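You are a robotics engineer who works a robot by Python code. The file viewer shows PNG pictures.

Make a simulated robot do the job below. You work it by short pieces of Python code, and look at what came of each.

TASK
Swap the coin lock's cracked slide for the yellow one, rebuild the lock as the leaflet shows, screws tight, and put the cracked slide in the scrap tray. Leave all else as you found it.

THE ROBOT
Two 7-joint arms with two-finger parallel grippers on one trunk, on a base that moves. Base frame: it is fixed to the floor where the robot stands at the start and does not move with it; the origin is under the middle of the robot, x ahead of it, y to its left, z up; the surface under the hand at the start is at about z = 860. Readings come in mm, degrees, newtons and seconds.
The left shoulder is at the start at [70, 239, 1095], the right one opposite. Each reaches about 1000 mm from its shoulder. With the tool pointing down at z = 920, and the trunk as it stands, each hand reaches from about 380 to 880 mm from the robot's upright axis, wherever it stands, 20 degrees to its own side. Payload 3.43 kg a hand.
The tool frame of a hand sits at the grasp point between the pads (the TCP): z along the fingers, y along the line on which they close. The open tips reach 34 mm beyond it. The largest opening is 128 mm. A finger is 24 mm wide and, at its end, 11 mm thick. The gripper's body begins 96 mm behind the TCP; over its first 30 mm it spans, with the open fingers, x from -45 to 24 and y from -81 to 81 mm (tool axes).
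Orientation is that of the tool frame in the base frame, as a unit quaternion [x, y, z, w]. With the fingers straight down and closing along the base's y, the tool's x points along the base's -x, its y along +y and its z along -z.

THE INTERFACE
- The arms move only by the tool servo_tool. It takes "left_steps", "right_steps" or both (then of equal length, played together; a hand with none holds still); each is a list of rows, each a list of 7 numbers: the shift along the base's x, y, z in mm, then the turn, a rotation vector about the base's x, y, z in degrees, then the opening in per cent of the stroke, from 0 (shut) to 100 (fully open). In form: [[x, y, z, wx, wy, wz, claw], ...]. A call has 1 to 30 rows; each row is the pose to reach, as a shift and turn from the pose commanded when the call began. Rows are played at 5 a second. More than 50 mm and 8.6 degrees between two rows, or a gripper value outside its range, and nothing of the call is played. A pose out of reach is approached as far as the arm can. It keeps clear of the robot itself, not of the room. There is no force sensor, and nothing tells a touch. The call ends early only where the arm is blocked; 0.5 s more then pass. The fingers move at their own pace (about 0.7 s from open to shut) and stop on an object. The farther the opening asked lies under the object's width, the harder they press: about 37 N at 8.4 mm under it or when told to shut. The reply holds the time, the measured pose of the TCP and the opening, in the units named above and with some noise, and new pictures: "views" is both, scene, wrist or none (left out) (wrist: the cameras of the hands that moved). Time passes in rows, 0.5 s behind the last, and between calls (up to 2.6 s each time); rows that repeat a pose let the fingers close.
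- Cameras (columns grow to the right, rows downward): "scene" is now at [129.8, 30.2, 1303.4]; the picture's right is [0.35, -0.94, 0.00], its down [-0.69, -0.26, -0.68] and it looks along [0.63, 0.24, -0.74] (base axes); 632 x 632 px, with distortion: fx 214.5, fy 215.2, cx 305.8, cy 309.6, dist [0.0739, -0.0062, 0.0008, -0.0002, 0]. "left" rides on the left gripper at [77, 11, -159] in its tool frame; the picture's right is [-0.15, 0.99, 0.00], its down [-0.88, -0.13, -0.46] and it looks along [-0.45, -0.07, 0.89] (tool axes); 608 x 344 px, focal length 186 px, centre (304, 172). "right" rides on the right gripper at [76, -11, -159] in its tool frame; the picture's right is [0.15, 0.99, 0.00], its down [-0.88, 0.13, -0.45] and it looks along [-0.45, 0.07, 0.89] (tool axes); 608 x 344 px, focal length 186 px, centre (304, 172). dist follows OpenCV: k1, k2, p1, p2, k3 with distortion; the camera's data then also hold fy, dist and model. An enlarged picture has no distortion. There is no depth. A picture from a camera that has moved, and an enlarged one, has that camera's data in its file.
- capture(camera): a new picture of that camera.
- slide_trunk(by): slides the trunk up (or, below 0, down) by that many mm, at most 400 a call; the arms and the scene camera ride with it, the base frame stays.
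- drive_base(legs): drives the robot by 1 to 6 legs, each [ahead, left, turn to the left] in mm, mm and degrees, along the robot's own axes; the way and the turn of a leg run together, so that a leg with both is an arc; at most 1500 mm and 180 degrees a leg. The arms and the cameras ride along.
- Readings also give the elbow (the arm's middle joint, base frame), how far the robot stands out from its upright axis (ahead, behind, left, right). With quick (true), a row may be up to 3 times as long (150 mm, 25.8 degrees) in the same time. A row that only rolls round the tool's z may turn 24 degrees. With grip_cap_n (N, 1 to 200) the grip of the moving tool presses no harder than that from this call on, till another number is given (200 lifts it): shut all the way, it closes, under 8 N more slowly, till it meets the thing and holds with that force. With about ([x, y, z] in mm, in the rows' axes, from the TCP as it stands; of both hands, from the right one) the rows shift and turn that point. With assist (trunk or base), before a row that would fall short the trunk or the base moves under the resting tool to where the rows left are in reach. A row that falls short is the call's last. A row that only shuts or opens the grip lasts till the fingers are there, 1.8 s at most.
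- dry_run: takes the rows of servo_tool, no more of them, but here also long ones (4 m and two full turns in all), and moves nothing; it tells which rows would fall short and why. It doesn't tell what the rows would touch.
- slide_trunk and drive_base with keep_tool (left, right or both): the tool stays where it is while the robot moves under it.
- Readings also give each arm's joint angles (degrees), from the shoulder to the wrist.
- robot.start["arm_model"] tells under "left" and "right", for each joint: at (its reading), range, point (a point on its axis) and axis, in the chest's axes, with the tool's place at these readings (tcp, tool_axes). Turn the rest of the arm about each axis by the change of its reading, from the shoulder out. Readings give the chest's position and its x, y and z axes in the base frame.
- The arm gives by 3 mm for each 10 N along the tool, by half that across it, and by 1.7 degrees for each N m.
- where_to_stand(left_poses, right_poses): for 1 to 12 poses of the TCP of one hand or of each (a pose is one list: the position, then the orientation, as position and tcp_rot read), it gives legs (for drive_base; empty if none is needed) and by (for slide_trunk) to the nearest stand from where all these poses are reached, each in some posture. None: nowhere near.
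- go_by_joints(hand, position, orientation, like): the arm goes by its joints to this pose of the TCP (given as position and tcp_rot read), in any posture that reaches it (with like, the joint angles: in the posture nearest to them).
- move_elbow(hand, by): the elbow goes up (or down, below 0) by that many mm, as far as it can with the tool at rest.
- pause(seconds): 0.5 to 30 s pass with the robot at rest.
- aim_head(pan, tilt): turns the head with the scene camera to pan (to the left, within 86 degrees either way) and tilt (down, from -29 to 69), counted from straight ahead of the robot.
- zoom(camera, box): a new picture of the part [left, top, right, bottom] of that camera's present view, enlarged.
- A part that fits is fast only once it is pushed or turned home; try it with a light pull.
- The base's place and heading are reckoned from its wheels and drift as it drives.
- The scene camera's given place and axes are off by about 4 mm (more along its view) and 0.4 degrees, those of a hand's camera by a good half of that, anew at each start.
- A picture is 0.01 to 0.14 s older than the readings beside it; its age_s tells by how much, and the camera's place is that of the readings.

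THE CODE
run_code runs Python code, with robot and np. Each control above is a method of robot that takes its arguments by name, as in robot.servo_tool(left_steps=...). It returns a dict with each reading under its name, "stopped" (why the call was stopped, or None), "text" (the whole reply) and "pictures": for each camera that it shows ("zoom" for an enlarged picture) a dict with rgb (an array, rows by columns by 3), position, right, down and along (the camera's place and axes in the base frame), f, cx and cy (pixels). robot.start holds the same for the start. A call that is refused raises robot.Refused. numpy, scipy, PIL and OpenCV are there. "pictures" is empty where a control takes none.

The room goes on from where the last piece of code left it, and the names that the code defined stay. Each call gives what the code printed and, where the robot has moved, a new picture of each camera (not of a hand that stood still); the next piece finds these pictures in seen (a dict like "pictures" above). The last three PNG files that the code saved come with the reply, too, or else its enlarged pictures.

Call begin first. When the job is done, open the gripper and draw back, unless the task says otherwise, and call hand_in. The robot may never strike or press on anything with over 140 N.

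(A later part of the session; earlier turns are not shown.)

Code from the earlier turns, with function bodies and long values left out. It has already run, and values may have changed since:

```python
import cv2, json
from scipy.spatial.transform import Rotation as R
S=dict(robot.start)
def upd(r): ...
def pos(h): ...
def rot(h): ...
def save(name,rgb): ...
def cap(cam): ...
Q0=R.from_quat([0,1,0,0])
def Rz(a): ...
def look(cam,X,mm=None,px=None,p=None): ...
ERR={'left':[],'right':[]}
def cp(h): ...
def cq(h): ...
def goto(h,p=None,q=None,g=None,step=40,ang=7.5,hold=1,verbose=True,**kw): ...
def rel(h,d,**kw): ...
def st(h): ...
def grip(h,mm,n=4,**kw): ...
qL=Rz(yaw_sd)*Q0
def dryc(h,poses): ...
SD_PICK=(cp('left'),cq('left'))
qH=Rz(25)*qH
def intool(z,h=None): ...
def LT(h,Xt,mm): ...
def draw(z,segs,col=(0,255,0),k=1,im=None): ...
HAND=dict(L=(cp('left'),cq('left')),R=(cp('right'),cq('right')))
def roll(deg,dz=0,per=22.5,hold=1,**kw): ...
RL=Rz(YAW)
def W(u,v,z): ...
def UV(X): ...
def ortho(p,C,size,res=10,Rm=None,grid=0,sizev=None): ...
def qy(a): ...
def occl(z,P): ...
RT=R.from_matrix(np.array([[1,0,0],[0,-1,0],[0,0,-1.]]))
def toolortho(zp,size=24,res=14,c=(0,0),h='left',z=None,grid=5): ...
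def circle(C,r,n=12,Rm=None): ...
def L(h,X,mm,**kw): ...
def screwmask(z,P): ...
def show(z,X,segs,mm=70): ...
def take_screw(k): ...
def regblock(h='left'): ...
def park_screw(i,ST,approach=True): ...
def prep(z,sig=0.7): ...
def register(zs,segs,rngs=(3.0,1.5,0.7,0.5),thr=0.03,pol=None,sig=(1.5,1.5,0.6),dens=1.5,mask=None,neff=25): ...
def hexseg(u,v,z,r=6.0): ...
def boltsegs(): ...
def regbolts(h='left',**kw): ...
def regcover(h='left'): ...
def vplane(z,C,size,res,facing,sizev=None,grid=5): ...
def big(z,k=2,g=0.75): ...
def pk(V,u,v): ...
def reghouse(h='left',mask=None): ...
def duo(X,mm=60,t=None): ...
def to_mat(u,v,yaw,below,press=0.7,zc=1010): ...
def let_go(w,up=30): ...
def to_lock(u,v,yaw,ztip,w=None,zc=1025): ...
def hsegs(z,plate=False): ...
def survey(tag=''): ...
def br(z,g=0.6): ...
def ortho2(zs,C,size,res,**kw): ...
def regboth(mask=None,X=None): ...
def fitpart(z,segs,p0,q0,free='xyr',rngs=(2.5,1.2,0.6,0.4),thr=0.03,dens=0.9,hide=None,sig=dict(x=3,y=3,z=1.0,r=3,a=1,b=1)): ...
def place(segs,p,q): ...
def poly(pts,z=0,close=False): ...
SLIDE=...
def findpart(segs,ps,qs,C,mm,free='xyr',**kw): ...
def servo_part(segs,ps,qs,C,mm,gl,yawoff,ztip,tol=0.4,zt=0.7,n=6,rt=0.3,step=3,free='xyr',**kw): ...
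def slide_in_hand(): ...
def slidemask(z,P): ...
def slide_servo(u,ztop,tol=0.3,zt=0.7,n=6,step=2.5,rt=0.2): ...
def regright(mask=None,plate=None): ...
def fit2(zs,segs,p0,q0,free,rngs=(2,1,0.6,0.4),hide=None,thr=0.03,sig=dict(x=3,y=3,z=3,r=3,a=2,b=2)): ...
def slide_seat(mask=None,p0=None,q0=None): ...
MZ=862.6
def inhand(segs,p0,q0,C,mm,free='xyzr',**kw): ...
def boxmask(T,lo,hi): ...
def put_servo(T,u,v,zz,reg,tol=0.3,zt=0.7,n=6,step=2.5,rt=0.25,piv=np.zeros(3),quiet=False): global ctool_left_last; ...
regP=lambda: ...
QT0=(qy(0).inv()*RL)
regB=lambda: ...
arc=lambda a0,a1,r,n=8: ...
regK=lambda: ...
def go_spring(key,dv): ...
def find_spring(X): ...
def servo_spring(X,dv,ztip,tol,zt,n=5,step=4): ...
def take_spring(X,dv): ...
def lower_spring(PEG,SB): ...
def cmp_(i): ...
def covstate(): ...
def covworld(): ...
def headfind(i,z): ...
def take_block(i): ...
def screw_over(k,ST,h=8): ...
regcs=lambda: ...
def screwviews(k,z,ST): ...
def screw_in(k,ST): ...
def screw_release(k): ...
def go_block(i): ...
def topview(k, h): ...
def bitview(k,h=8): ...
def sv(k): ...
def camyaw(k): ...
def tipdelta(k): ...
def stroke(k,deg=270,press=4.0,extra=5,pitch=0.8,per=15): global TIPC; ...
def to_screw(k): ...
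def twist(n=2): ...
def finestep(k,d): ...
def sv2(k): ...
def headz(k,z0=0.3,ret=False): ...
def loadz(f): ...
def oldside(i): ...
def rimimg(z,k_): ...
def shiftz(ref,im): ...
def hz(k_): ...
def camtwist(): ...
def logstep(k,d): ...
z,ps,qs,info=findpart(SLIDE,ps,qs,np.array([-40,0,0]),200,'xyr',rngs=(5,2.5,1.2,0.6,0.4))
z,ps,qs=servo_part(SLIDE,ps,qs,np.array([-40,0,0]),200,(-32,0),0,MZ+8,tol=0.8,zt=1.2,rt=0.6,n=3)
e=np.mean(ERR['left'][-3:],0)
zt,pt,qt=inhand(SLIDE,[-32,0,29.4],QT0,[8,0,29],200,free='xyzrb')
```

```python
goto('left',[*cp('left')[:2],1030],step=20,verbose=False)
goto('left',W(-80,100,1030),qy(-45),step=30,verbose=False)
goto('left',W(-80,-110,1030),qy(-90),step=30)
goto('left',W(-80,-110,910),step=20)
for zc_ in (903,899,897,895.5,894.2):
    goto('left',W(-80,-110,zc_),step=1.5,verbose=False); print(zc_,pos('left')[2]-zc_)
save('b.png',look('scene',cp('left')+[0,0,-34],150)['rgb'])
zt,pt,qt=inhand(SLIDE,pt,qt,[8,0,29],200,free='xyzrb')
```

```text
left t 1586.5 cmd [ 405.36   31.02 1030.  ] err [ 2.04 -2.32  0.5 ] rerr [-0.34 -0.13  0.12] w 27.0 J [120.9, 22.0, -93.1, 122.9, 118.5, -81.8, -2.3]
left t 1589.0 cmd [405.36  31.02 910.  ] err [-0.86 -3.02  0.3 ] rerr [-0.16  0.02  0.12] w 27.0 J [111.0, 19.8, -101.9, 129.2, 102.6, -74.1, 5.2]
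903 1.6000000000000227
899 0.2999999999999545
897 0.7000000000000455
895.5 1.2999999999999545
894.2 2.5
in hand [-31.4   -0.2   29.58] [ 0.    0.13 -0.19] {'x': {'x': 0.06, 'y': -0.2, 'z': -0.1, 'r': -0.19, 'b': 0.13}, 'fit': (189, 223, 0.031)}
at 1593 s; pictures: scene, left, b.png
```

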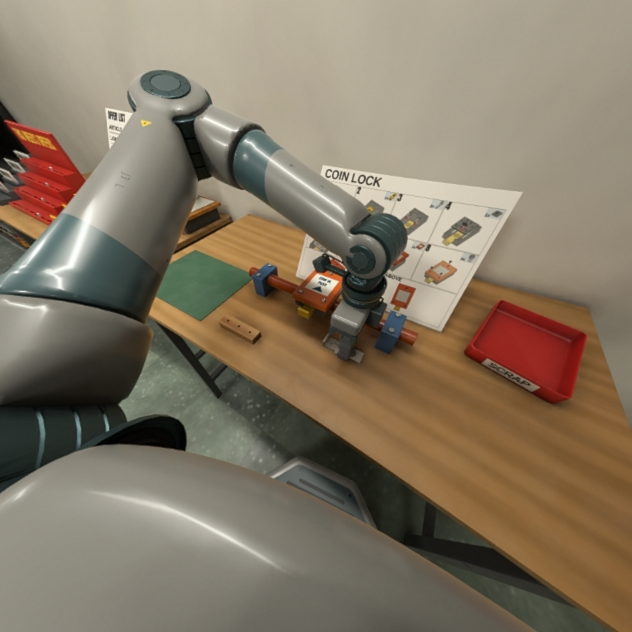

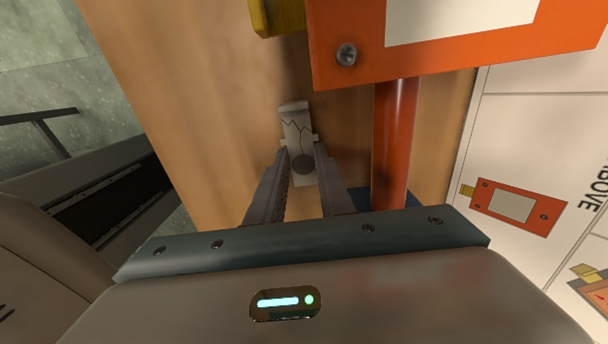

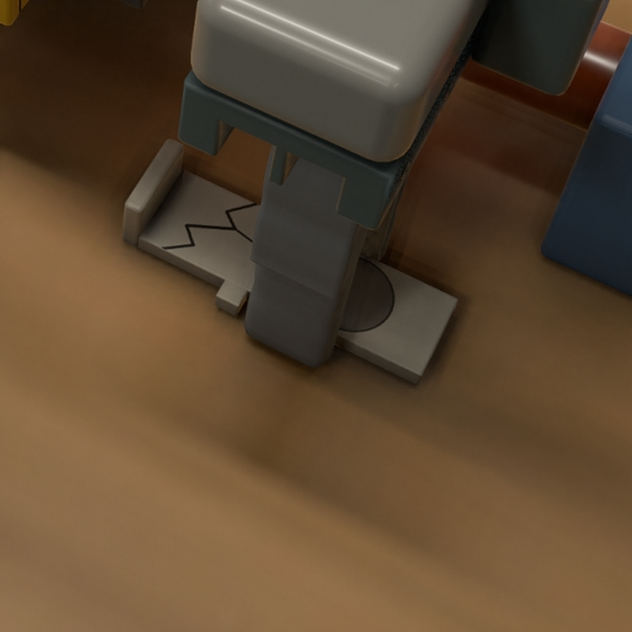

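```python
rel('left',[0,0,1.2],step=1.2,verbose=False)
let_go(42,up=40)
ps2=W(-80,-110-31.4,866.9); qs2=RL*Rz(-90)
z,ps2,qs2,info=findpart(SLIDE,ps2,qs2,np.array([-40,0,0]),200,'xyzr',rngs=(5,2.5,1.2,0.6,0.4)); print(UV(ps2),info)
goto('left',W(-80,-110,1040),step=25)
for k_,v in HAND.items(): print(k_,v[0],v[1].as_matrix().round(3).tolist())
print('qH',qH.as_matrix().round(3).tolist()); print('qL',qL.as_matrix().round(3).tolist(),SD_PICK)
print(cq('right').as_matrix().round(3).tolist())
```

```text
[ -80.01 -143.17  866.82] {'x': {'x': -0.34, 'y': -1.74, 'z': -0.08, 'r': 0.19}, 'fit': (277, 315, 0.029)}
left t 1599.2 cmd [ 405.36   31.02 1040.  ] err [ 0.84 -0.42  1.1 ] rerr [-0.16  0.02  0.12] w 42.2 J [121.9, 21.9, -92.5, 122.1, 120.1, -82.6, -2.8]
L [ 450.98 -150.18 1075.03] [[-0.016, 0.977, 0.212], [0.061, 0.213, -0.975], [-0.998, -0.003, -0.063]]
R [ 458.9  -170.35 1133.99] [[-0.978, -0.211, 0.001], [-0.211, 0.978, -0.006], [0.0, -0.006, -1.0]]
qH [[-0.011, 0.977, 0.212], [0.056, 0.212, -0.976], [-0.998, 0.001, -0.057]]
qL [[0.222, 0.975, 0.0], [0.975, -0.222, 0.0], [0.0, 0.0, -1.0]] (array([ 390.31, -286.83,  896.  ]), Rotation.from_matrix(array([[ 0.22,  0.98,  0.  ],
                            [ 0.98, -0.22, -0.  ],
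                            [-0.  ,  0.  , -1.  ]])))
[[1.0, -0.004, 0.002], [-0.004, -1.0, -0.0], [0.002, -0.0, -1.0]]
at 1599 s; pictures: scene, left, 5211_zoom.png
```

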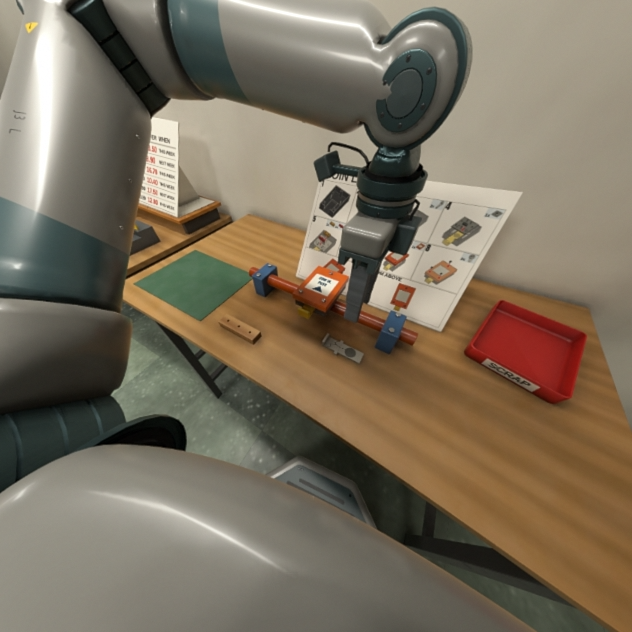

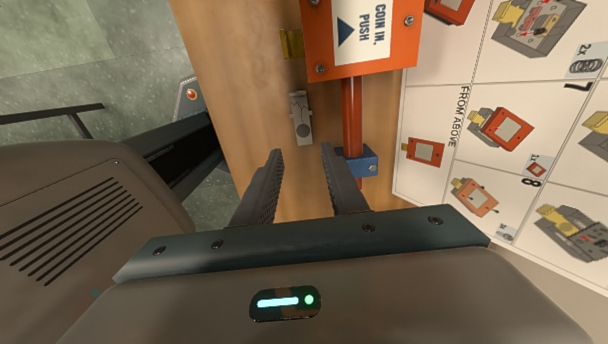

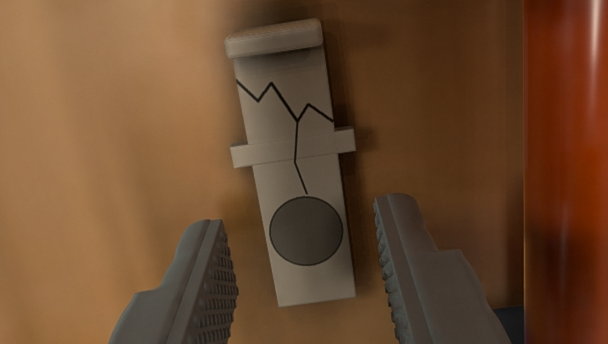

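```python
pL,qLH=HAND['L']; pR,qRH=HAND['R']; zL=qLH.apply([0,0,1])
pre=pL-100*zL+[0,0,45]
print(pre)
print(dryc('left',[([420,-20,1110],cq('left')),(pre,qLH),(pL-60*zL,qLH),(pL,qLH)]))
goto('left',[420,-20,1110],g=45/1.28,step=25); print(S['left_elbow'])
qm=R.from_rotvec((qLH*cq('left').inv()).as_rotvec()*0.5)*cq('left')
goto('left',(pre+cp('left'))/2,qm,step=25); print(S['left_elbow'])
goto('left',pre,qLH,step=25); print(S['left_elbow'])
```

```text
[ 429.73  -52.66 1126.29]
every row is in reach
left t 1600.7 cmd [ 420.  -20. 1110.] err [0.2 0.  2.3] rerr [0.02 0.16 0.12] w 44.9 J [125.9, 15.2, -88.8, 108.6, 126.2, -88.8, -7.0]
[411.1, 322.1, 1339.6]
left t 1602.6 cmd [ 424.87  -36.33 1118.14] err [ 0.63 -1.87  1.16] rerr [0.24 0.13 0.28] w 44.9 J [114.4, 35.3, -81.8, 126.9, 110.6, -52.6, 6.3]
[402.8, 460.0, 1246.2]
left t 1604.5 cmd [ 429.73  -52.66 1126.29] err [ 1.07 -1.74  0.61] rerr [-0.24  0.12 -0.  ] w 44.9 J [81.8, 41.8, -68.5, 142.7, 45.5, -29.0, 51.5]
[409.8, 502.5, 1056.0]
at 1604 s; pictures: scene, left
```

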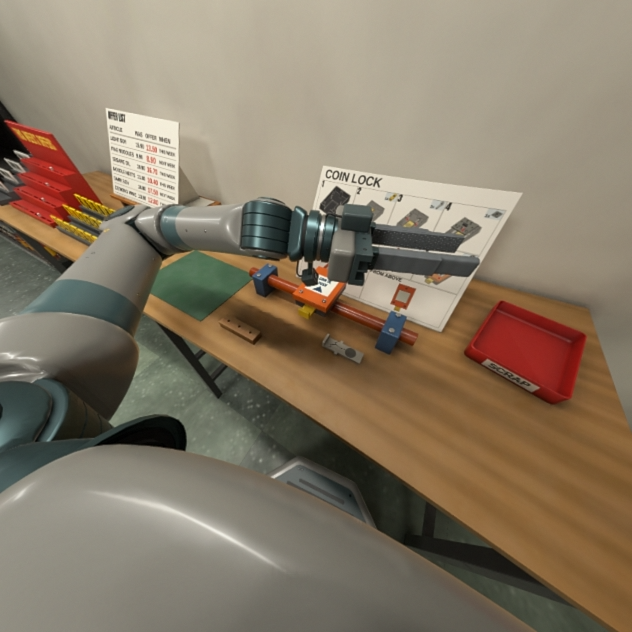

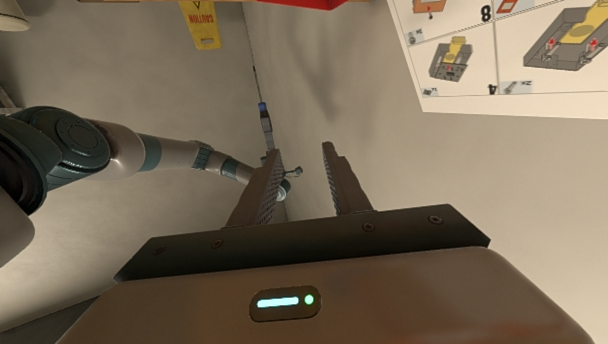

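```python
goto('left',pL-100*zL+[0,0,10],qLH,step=20); print(S['left_elbow'])
goto('right',[440,-300,1150],qy(-169.3),step=30)
goto('right',[445,-240,1140],qy(-169.3),step=30)
roll(-192.2); st('right')
goto('right',pR+[0,0,2],qRH,step=20)
goto('left',pL-50*zL,qLH,step=15); print(S['left_elbow'])
save('a.png',look('scene',pR+[0,0,-60],260)['rgb'])
save('b.png',big(LT('left',[0,0,70],200),2))
```

```text
left t 1605.3 cmd [ 429.73  -52.66 1091.29] err [ 1.57 -1.74  1.81] rerr [-0.25  0.12 -0.23] w 44.9 J [77.2, 41.9, -70.1, 143.3, 40.3, -28.2, 51.0]
[398.8, 502.7, 1025.7]
right t 1607.8 cmd [ 440. -300. 1150.] err [-0.6  0.  -1.3] rerr [ 0.   -0.11 -0.26] w 28.5 J [148.9, 52.6, -116.9, 114.9, -51.0, 96.6, 56.4]
right t 1608.8 cmd [ 445. -240. 1140.] err [-0.8  0.1 -1. ] rerr [-0.11 -0.11 -0.14] w 28.5 J [146.8, 45.4, -115.6, 115.9, -49.1, 90.7, 61.9]
right t 1611.2 cmd [ 445. -240. 1140.] err [ 1.6  1.2 -0.7] rerr [-0.16  0.44 -0.3 ] w 28.5 J [122.2, 48.0, -82.7, 115.4, -55.6, 107.5, -117.8]
right t 1612.7 cmd [ 458.9  -170.35 1135.99] err [-0.6   0.05  0.01] rerr [-0.13  0.14  0.24] w 28.5 J [124.4, 38.9, -87.3, 113.1, -55.5, 101.3, -114.2]
left t 1614.0 cmd [ 440.35 -101.42 1078.16] err [ 1.35 -1.68  0.84] rerr [-0.2   0.18 -0.18] w 44.9 J [74.1, 33.1, -70.4, 139.4, 35.4, -32.8, 50.9]
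[431.9, 447.6, 998.2]
at 1614 s; pictures: scene, right, left, a.png, b.png
```

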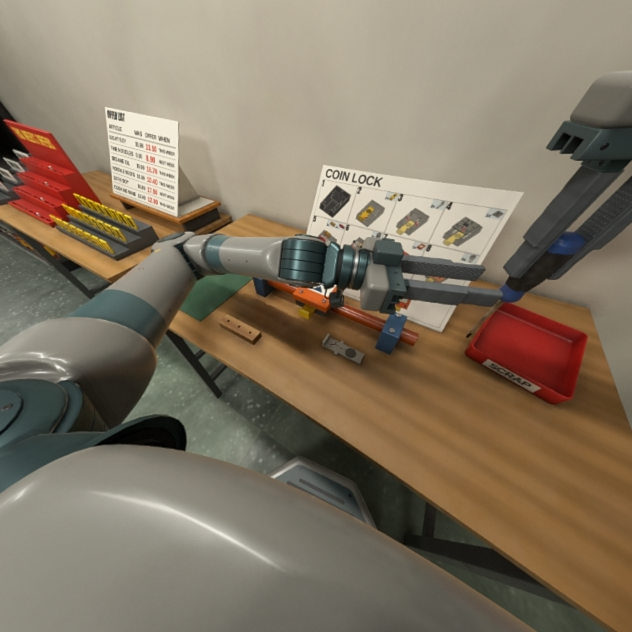

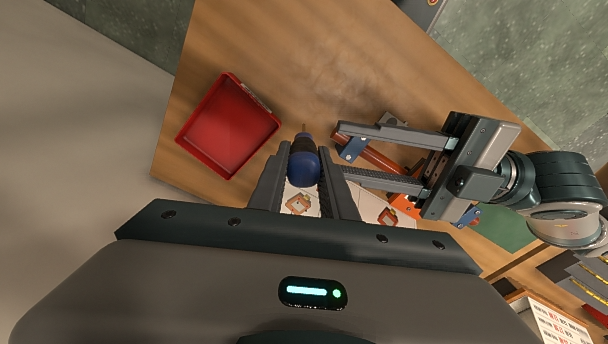

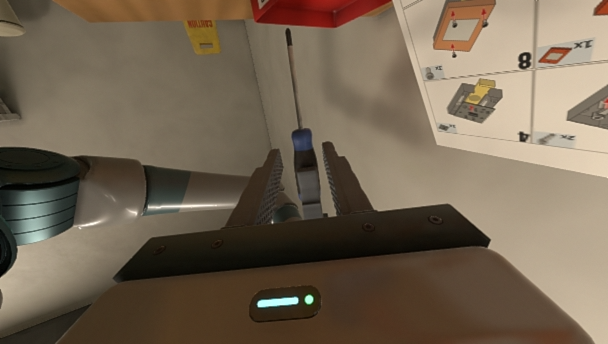

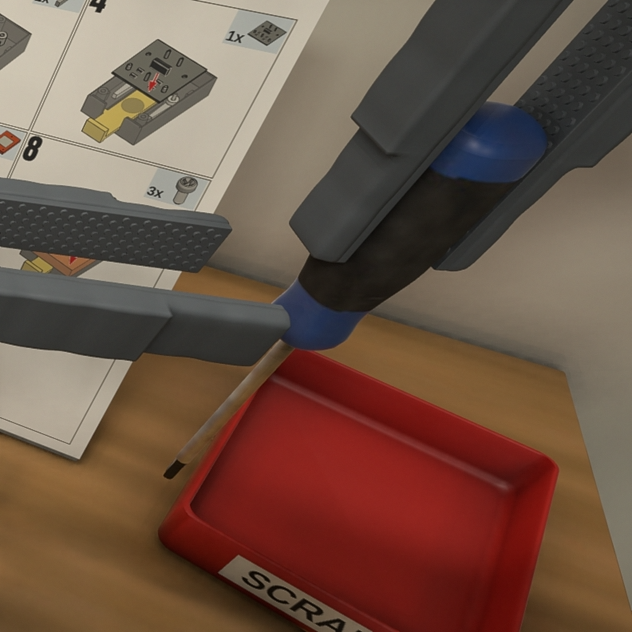

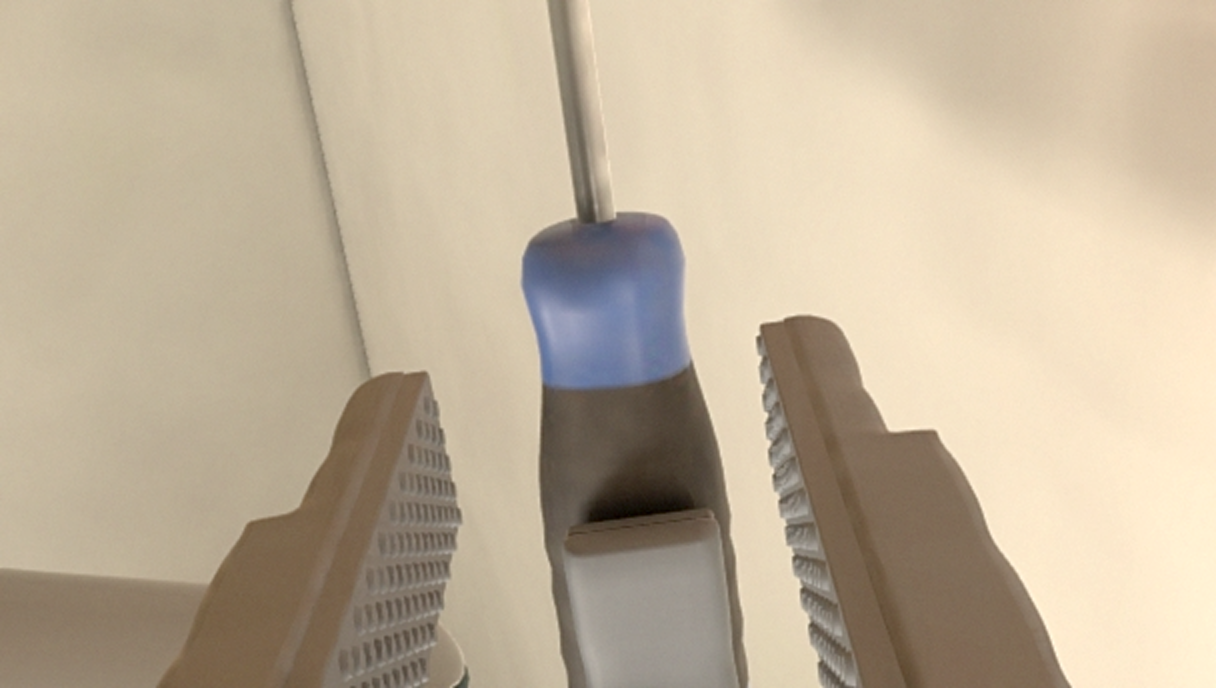

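```python
goto('left',pL-20*zL,qLH,step=10,verbose=False); goto('left',pL,qLH,step=6)
def drvview(zp=21.4):
    zt=br(intool(LT('left',[20,0,zp],300)),0.8); return ortho(zt,[25,0,zp],170,4,RT,grid=10,sizev=80)
save('a.png',np.hstack([drvview(),cv2.resize(look('scene',pR+[0,0,-55],150)['rgb'],(680,680))]))
print(rot('left').inv().apply(pos('right')+rot('right').apply([0,0,59])-pos('left')))
```

```text
left t 1616.3 cmd [ 450.98 -150.18 1075.03] err [ 0.82 -0.22  0.57] rerr [-0.13  0.13 -0.12] w 44.9 J [73.3, 25.4, -70.9, 134.7, 32.7, -35.7, 50.7]
[-1.94  1.3  21.87]
at 1616 s; pictures: scene, left, a.png
```

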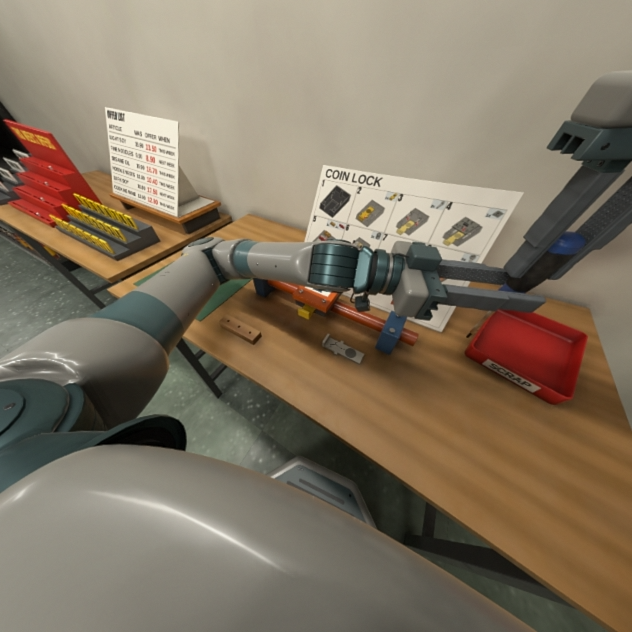

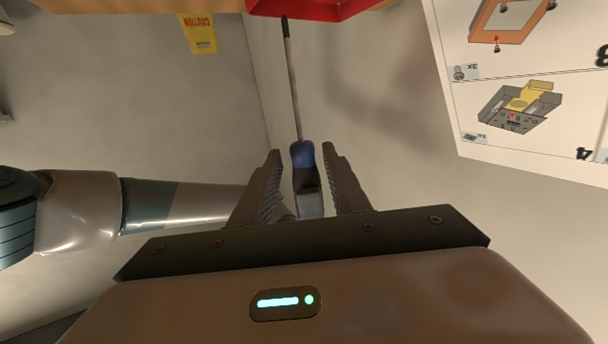

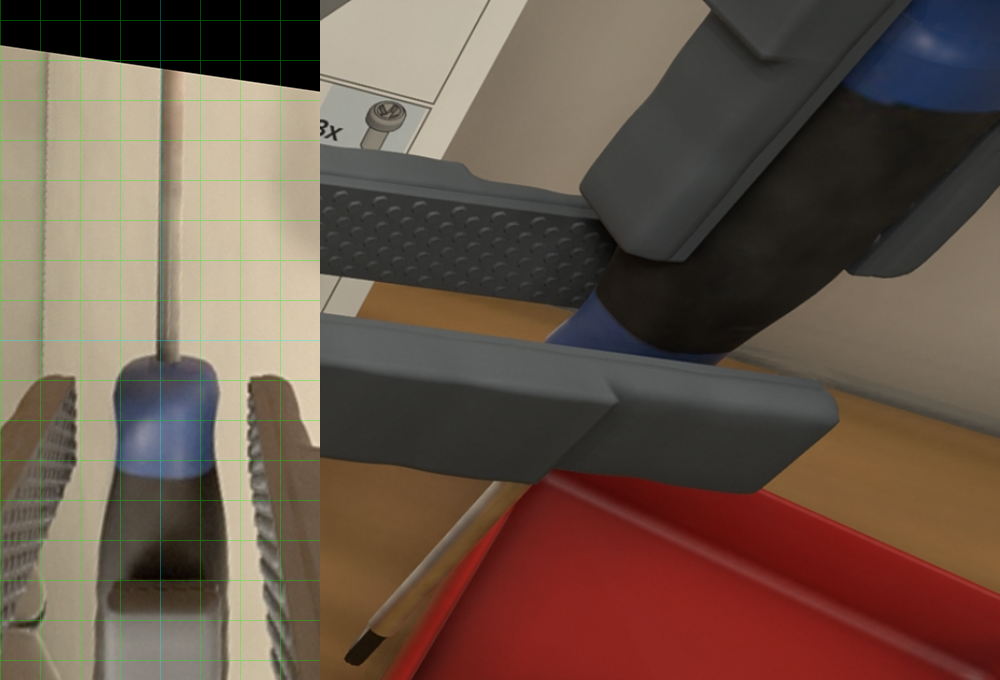

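```python
rel('left',qLH.apply([0,1.0,0]),step=2,verbose=False)
grip('left',0,n=7,grip_cap_n=37); st('left'); st('right')
i0=drvview()
if 18<S['left_width']<30:
    grip('right',48,n=6); st('right')
    i1=drvview()
    rel('right',[0,0,30],step=6,verbose=False); rel('right',[0,0,45],step=15)
    i2=drvview()
    save('a.png',np.hstack([i0,i1,i2])); st('left')
save('b.png',look('scene',pR+[0,0,-60],300)['rgb'])
```

```text
left t 1619.1 cmd [ 451.96 -149.96 1075.02] err [ 0.84 -0.44  1.58] rerr [-0.13  0.13 -0.12] w 27.3 J [73.4, 25.5, -70.9, 134.6, 32.8, -35.7, 50.7]
right t 1619.1 cmd [ 458.9  -170.35 1135.99] err [-1.3  -0.65 -0.69] rerr [0.17 0.63 0.24] w 28.5 J [124.3, 38.9, -87.3, 112.9, -55.3, 101.4, -114.3]
right t 1620.7 cmd [ 458.9  -170.35 1135.99] err [-0.9  -1.25 -1.49] rerr [0.22 0.18 0.24] w 47.5 J [124.4, 39.1, -87.2, 113.2, -55.5, 101.1, -114.2]
right t 1623.2 cmd [ 458.9  -170.35 1210.99] err [-0.3  -0.95 -2.09] rerr [0.22 0.18 0.24] w 47.5 J [133.6, 36.4, -91.1, 103.7, -49.3, 104.8, -120.1]
left t 1623.2 cmd [ 451.96 -149.96 1075.02] err [-0.96 -1.04  1.38] rerr [-0.14  0.25 -0.23] w 27.3 J [73.3, 25.4, -70.9, 134.7, 32.8, -35.8, 50.7]
at 1623 s; pictures: scene, right, left, a.png, b.png
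```

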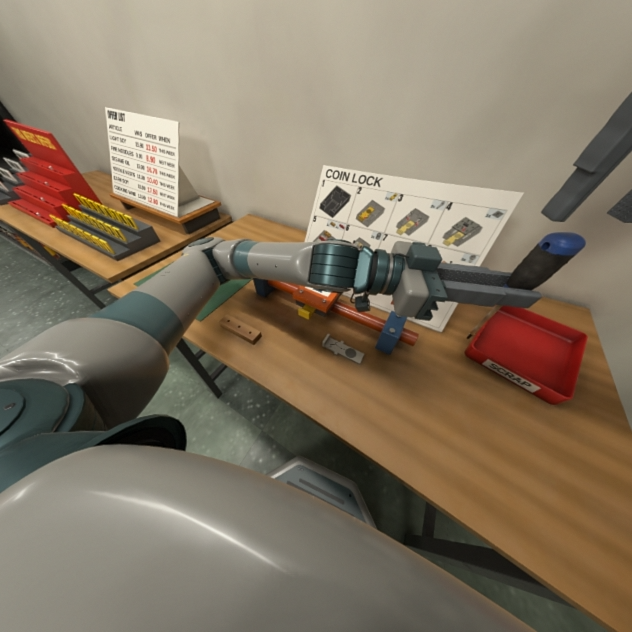

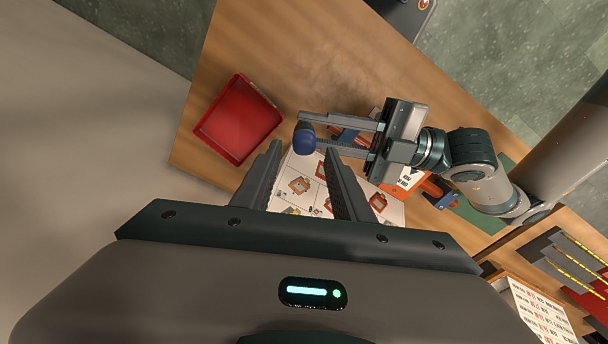

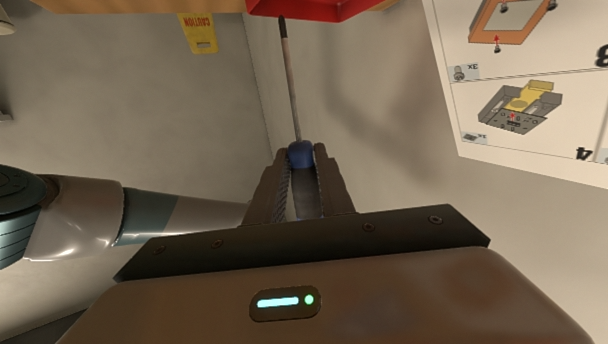

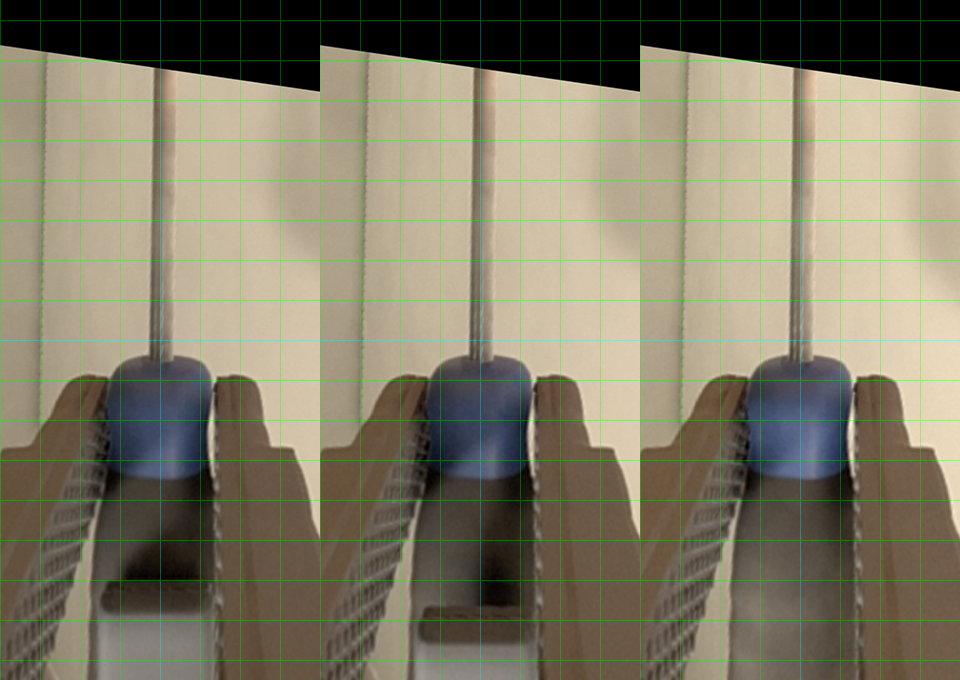

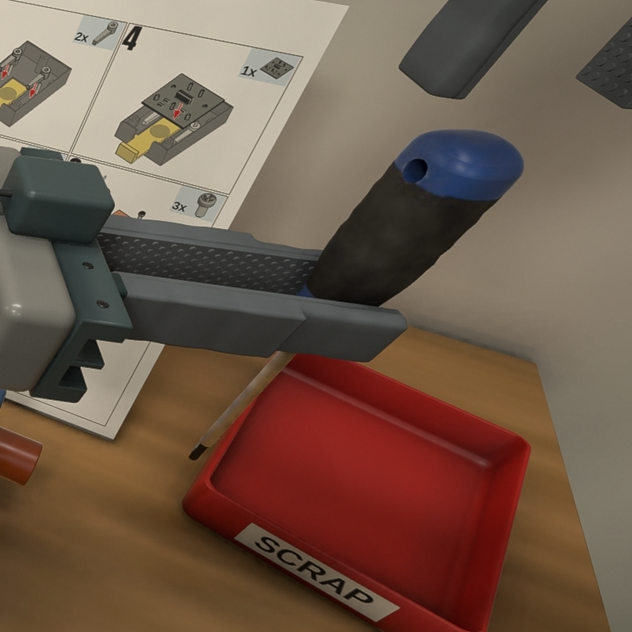

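```python
goto('right',[445,-260,1205],qRH,step=25)
roll(192.2); st('right')
goto('right',[420,-430,1140],qy(-169.3),step=30)
goto('right',[400,-580,1030],qy(-169.3),step=30)
pP=SD_PICK[0]
print(dryc('left',[(cp('left')+[0,0,25],cq('left')),([400,-220,1060],qL),(pP+[0,0,100],qL),(pP,qL)]))
print(S['left_elbow'])
```

```text
right t 1625.3 cmd [ 445. -260. 1205.] err [-0.3 -2.  -2. ] rerr [0.22 0.18 0.35] w 47.5 J [138.7, 47.4, -97.4, 107.4, -49.6, 107.0, -128.5]
right t 1627.7 cmd [ 445. -260. 1205.] err [ 0.8  0.8 -1.4] rerr [ 0.11 -0.04  0.04] w 47.5 J [156.0, 42.7, -122.4, 107.3, -43.0, 95.3, 52.8]
right t 1629.8 cmd [ 420. -430. 1140.] err [-1.5 -0.4 -0.6] rerr [0.11 0.   0.2 ] w 47.5 J [152.8, 67.7, -119.4, 112.0, -58.3, 109.0, 43.6]
right t 1631.9 cmd [ 400. -580. 1030.] err [ 2.   0.4 -1. ] rerr [0.11 0.   0.2 ] w 47.5 J [146.8, 88.0, -119.3, 108.9, -78.8, 115.1, 22.7]
every row is in reach
[456.0, 397.1, 984.9]
at 1632 s; pictures: scene, right
```

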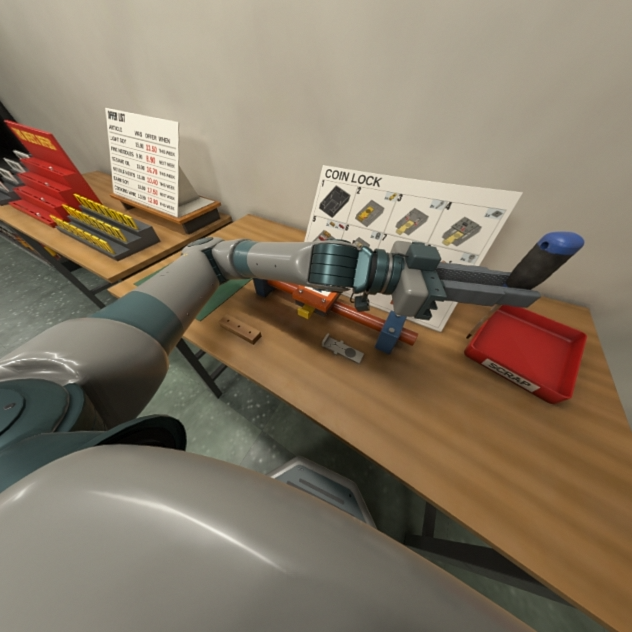

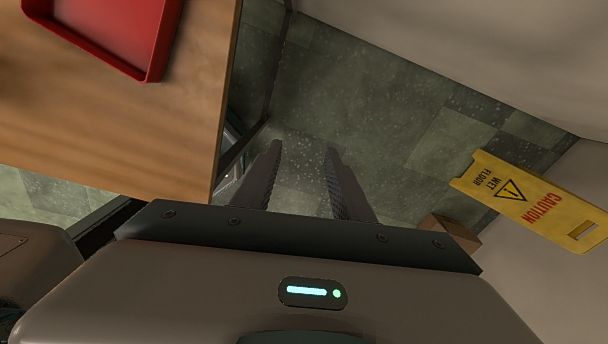

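```python
rel('left',[-5,0,25],step=12,verbose=False)
r=upd(robot.move_elbow(hand='left',by=100)); print(S['left_elbow'],pos('left')-cp('left'))
p0,q0=cp('left'),cq('left'); p1=np.array([405,-200,1070.]); rv=(qL*q0.inv()).as_rotvec()
for f in (0.33,0.66,1.0):
    r=goto('left',p0+(p1-p0)*f,R.from_rotvec(rv*f)*q0,step=20,ang=5); print(S['left_elbow'])
    if r.get('bad'): break
else:
    goto('left',pP+[0,0,90],qL,step=20); print(S['left_elbow'])
save('a.png',drvview()); save('b.png',look('scene',cp('left')+[10,30,-30],300)['rgb'])
```

```text
[468.8, 409.4, 1112.2] [-0.26 -2.64  2.38]
left t 1636.2 cmd [ 433.11 -166.48 1090.11] err [ 0.69 -0.42  1.09] rerr [-0.17  0.22  0.13] w 27.3 J [133.1, 16.7, -115.8, 126.4, 44.3, -7.6, 76.0]
[385.3, 335.6, 1371.8]
left t 1637.9 cmd [ 419.26 -182.99 1080.21] err [ 0.44 -0.91  0.19] rerr [-0.03 -0.16  0.29] w 27.3 J [162.4, -11.3, -137.7, 110.9, 33.5, 30.6, 100.7]
[220.9, 135.7, 1485.1]
left t 1641.3 cmd [ 405. -200. 1070.] err [ 1.6 -2.2  1.6] rerr [-0.    0.   -0.08] w 27.3 J [147.8, -15.0, -116.8, 90.3, -25.0, 63.7, 150.6]
[295.8, 98.3, 1432.1]
time_s: 1644.4
left_position: [392.4, -271.6, 1002.4]
left_tcp_rot: [0.782, 0.623, 0.0, 0.0]
left_width: 27.3
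left_joint angles: [125.6, -20.2, -100.8, 83.8, -52.9, 73.0, 172.2]
left_elbow: [390.1, 59.3, 1319.0]
left hand out of reach, approached as far as the arm can: row 6 (row 6: the arm would meet the robot's body; short by 5.0 mm and 0.0 degrees)
right_position: [401.0, -579.5, 1027.9]
right_
resync left [ 2.09 15.23 16.4 ] [-0.   -0.   -0.08]
left t 1644.4 cmd [ 392.4 -271.6 1002.4] err [0. 0. 0.] rerr [0. 0. 0.] w 27.3 J [125.6, -20.2, -100.8, 83.8, -52.9, 73.0, 172.2]
[390.1, 59.3, 1319.0]
at 1644 s; pictures: scene, left, a.png, b.png
```

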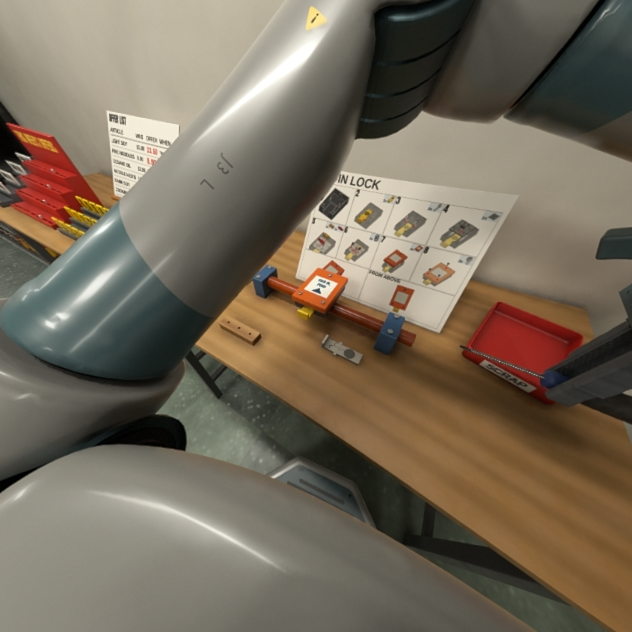

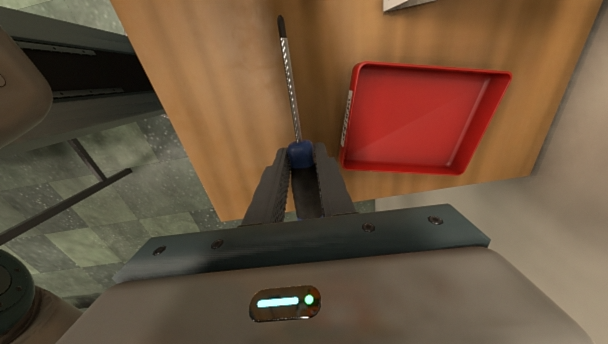

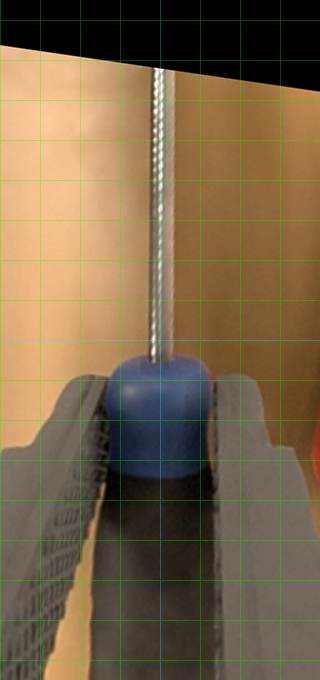

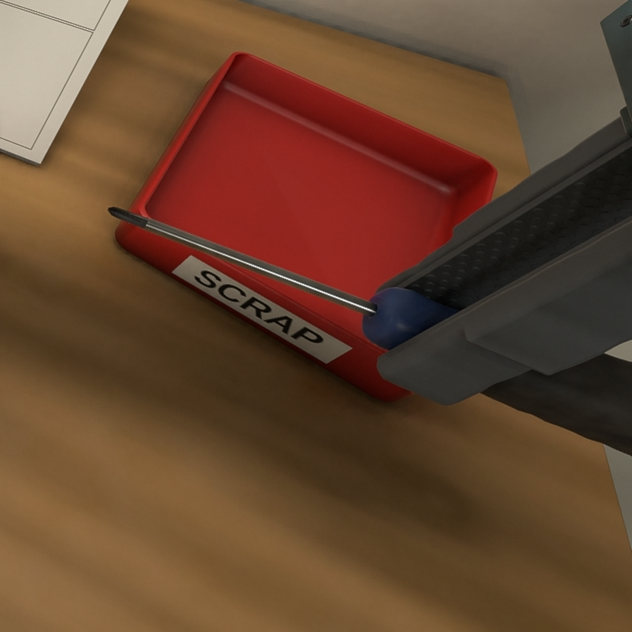

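```python
for dy,da in ((0,0),(8,0),(15,0),(0,-6),(8,-4),(0,-12)):
    q_=Rz(da)*qL; p_=pP+[0,dy,0]
    print(dy,da,dryc('left',[([392,-268,960],q_),(p_+[0,0,25],q_),(p_,q_)])[:420])
```

```text
0 0 left hand would fall short: row 1, 2, 3 (row 1: the arm would meet the robot's body; short by 29.0 mm and 0.0 degrees; another posture of the arm reaches the last pose; with assist the robot looks for a place from which the rows are in reach)
8 0 left hand would fall short: row 1, 2, 3 (row 1: the arm would meet the robot's body; short by 29.0 mm and 0.0 degrees; another posture of the arm reaches the last pose; with assist the robot looks for a place from which the rows are in reach)
15 0 left hand would fall short: row 1, 2, 3 (row 1: the arm would meet the robot's body; short by 29.0 mm and 0.0 degrees; another posture of the arm reaches the last pose; with assist the robot looks for a place from which the rows are in reach)
0 -6 every row is in reach
8 -4 left hand would fall short: row 3 (row 3: the arm would meet the robot's body; short by 26.0 mm and 0.0 degrees; another posture of the arm reaches the last pose; with assist the robot looks for a place from which the rows are in reach)
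0 -12 every row is in reach
at 1644 s; pictures: scene
```

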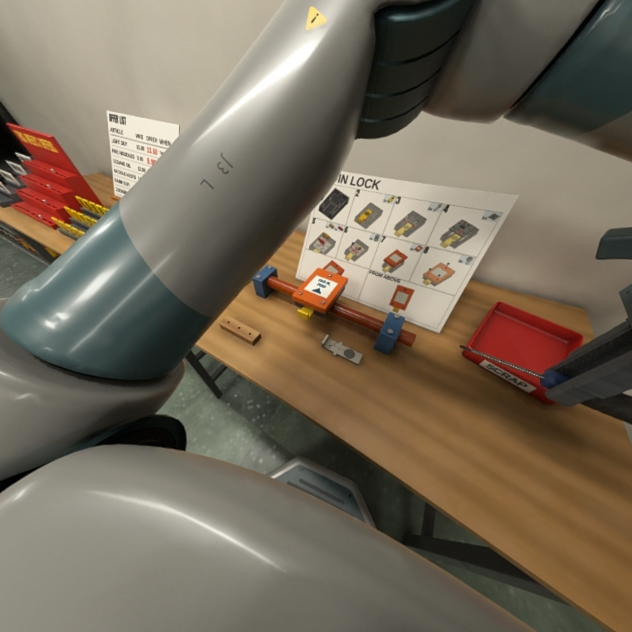

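```python
p=cap('scene'); print('now',p['position'],p['along'],p['right'],S['chest position'],S['chest axes'])
print('start',robot.start['pictures']['scene']['along'],robot.start['pictures']['scene']['right'])
print({k:v for k,v in S.items() if 'head' in k or 'pan' in k})
goto('left',[402,-215,1055],qL,step=15); print(S['left_elbow'])
p=cap('scene'); print('back',p['position'],p['along'],p['right'],S['chest position'],S['chest axes'])
```

```text
now [ 128.9   23.9 1304.2] [ 0.63  0.24 -0.73] [ 0.35 -0.94 -0.  ] [2.8, -4.1, 1094.7] [[1.0, 0.0, -0.0028], [0.0, 1.0, 0.0033], [0.0028, -0.0033, 1.0]]
start [ 0.63  0.24 -0.74] [ 0.35 -0.94  0.  ]
{'robot x, y, heading': [0.2, -0.0, -0.1], 'head pan, tilt': [20.5, 47.2]}
left t 1646.1 cmd [ 402. -215. 1055.] err [ 1.  -1.1 -0.1] rerr [-0.09 -0.07 -0.08] w 27.3 J [128.6, -11.6, -97.8, 89.6, -51.3, 76.7, 171.0]
[396.1, 120.5, 1347.2]
back [ 128.9   24.7 1303.3] [ 0.63  0.24 -0.73] [ 0.35 -0.94 -0.  ] [2.8, -3.4, 1093.7] [[1.0, 0.0, -0.0028], [0.0, 1.0, 0.0026], [0.0028, -0.0026, 1.0]]
at 1646 s; pictures: scene, left
```

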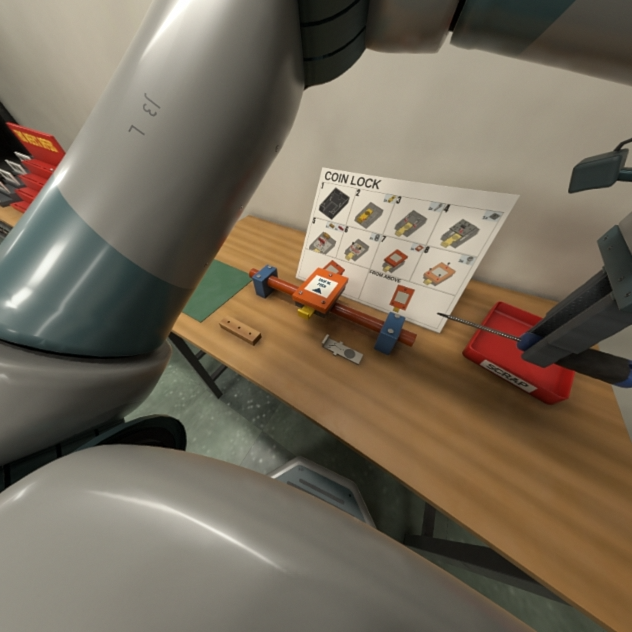

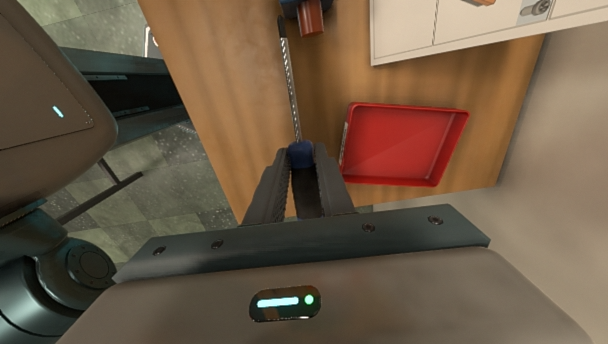

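```python
qP=Rz(-8)*qL
print(dryc('left',[([402,-215,1055],qP),([392,-268,975],qP),(pP+[0,0,30],qP),(pP+[0,0,-3],qP),(pP+[0,0,50],qP)])[:400])
goto('left',[402,-215,1050],qP,step=15)
r=goto('left',[392,-268,975],qP,step=15)
if not r.get('bad'): r=goto('left',pP+[0,0,16],qP,step=12)
print(S['left_elbow'])
save('a.png',drvview()); save('b.png',look('scene',cp('left')+[10,20,-30],260)['rgb'])
```

```text
every row is in reach
left t 1646.9 cmd [ 402. -215. 1050.] err [ 2.  -0.4 -2. ] rerr [-0.07  0.09  0.38] w 27.3 J [127.0, -11.5, -97.0, 89.7, -52.8, 77.5, 164.4]
left t 1649.0 cmd [ 392. -268.  975.] err [1.6 0.6 1.4] rerr [-0.07  0.09  0.38] w 27.3 J [122.6, -20.0, -101.3, 85.6, -56.2, 72.0, 166.7]
left t 1650.8 cmd [ 390.31 -286.83  912.  ] err [ 0.89 -0.57  0.3 ] rerr [-0.07  0.09  0.38] w 27.3 J [113.3, -23.3, -102.0, 84.1, -65.5, 72.1, 170.9]
[420.0, 40.3, 1240.8]
at 1651 s; pictures: scene, left, a.png, b.png
```

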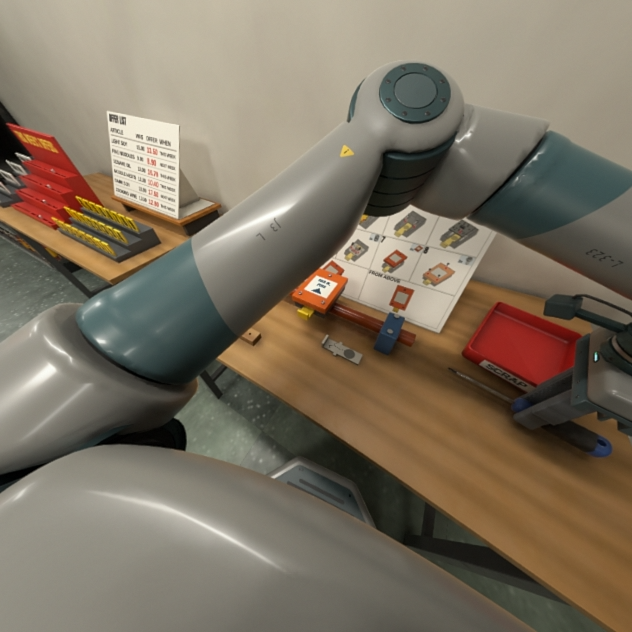

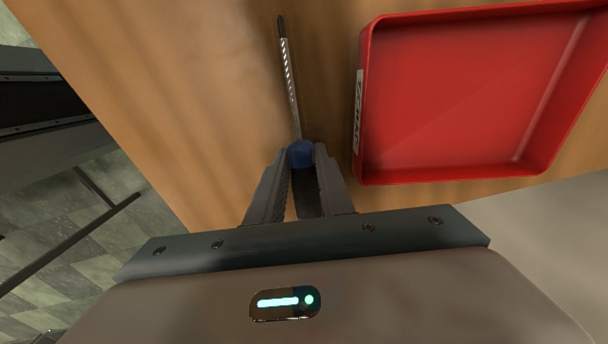

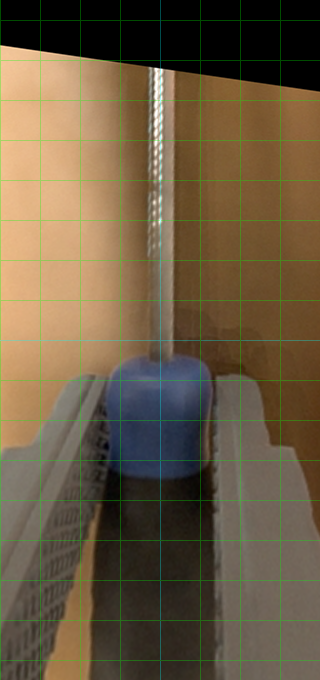

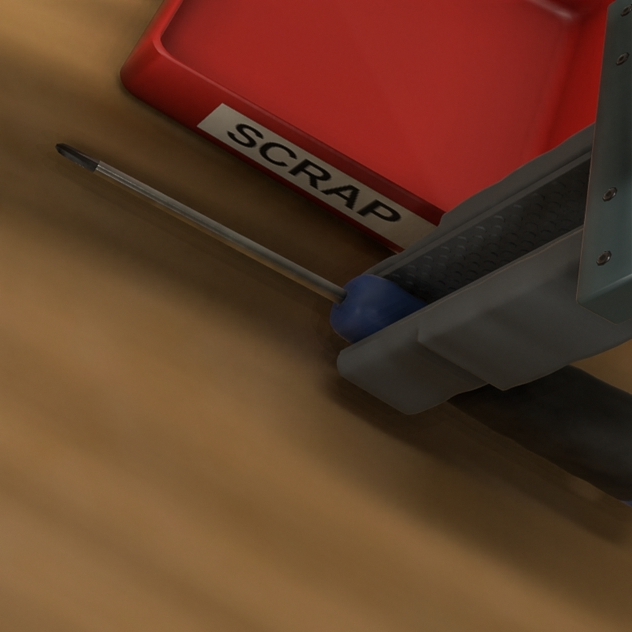

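```python
for zc_ in (904,900,898,896.5,895.3):
    r=goto('left',[pP[0],pP[1]+1.5,zc_],qP,step=2,verbose=False); print(zc_,pos('left')-cp('left'),S['left_joint angles'])
    if r.get('bad'): break
save('a.png',drvview()); save('b.png',look('scene',cp('left')+[10,20,-30],260)['rgb'])
```

```text
904 [ 0.29 -0.97 -1.2 ] [112.8, -23.3, -102.7, 84.8, -66.1, 71.3, 171.3]
900 [ 0.99  0.83 -0.8 ] [111.8, -23.2, -102.5, 84.7, -67.1, 71.7, 171.6]
898 [1.49 0.13 0.5 ] [111.7, -23.3, -102.6, 84.9, -67.3, 71.6, 171.8]
896.5 [ 0.99  0.53 -0.3 ] [111.5, -23.3, -102.7, 84.8, -67.3, 71.5, 171.8]
895.3 [ 1.99  0.63 -1.  ] [111.3, -23.4, -102.9, 84.7, -67.5, 71.4, 171.7]
at 1655 s; pictures: scene, left, a.png, b.png
```

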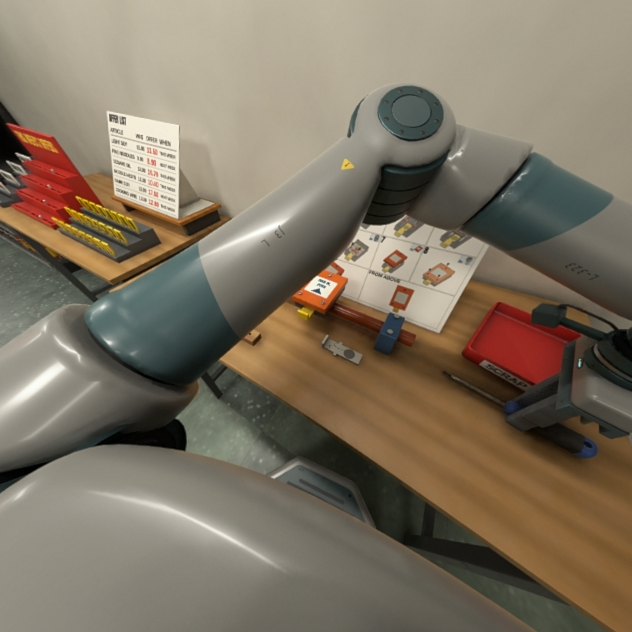

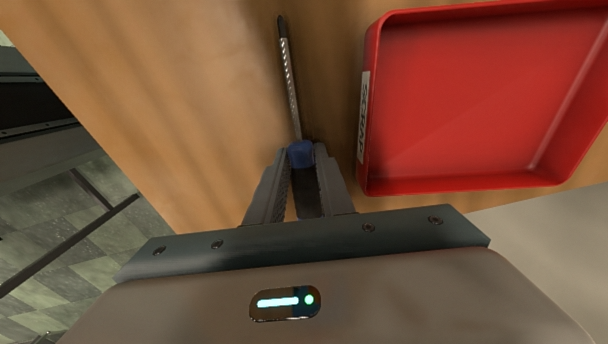

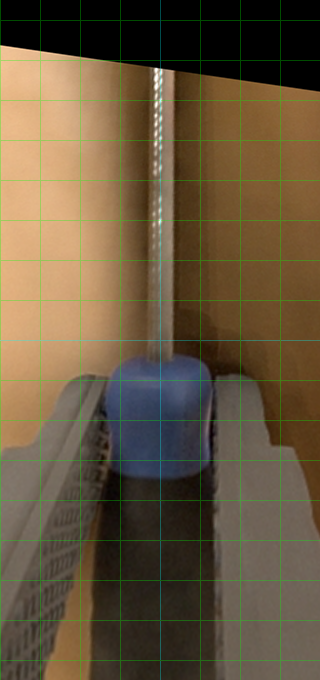

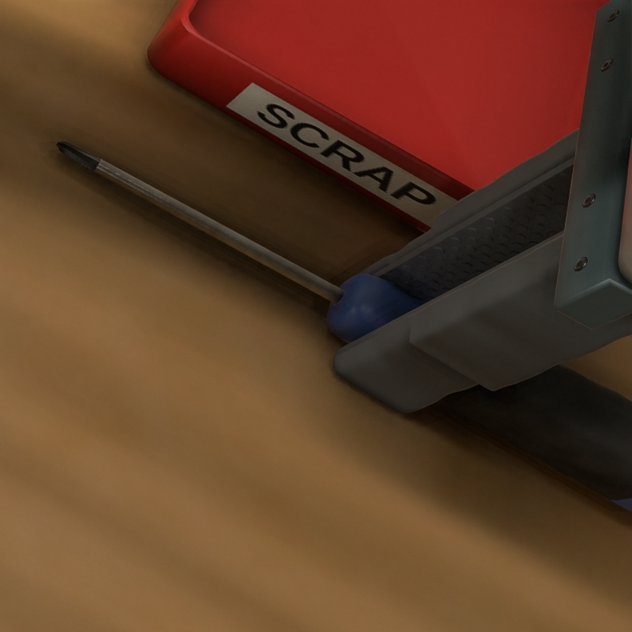

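```python
goto('left',[pP[0],pP[1]+1.5,894.3],qP,step=1,verbose=False); print(pos('left')-cp('left'))
i0=drvview()
grip('left',33,n=5); i1=drvview()
grip('left',42,n=6); i2=drvview()
rel('left',[0,1,8],step=2,verbose=False); i3=drvview()
save('a.png',np.hstack([i0,i1,i2,i3])); st('left')
```

```text
[ 1.79  0.93 -0.2 ]
left t 1659.8 cmd [ 390.31 -284.33  902.3 ] err [ 1.59  0.03 -0.5 ] rerr [0.03 0.16 0.38] w 42.3 J [111.9, -23.0, -102.3, 84.8, -66.9, 71.9, 171.5]
at 1660 s; pictures: scene, left, a.png
```

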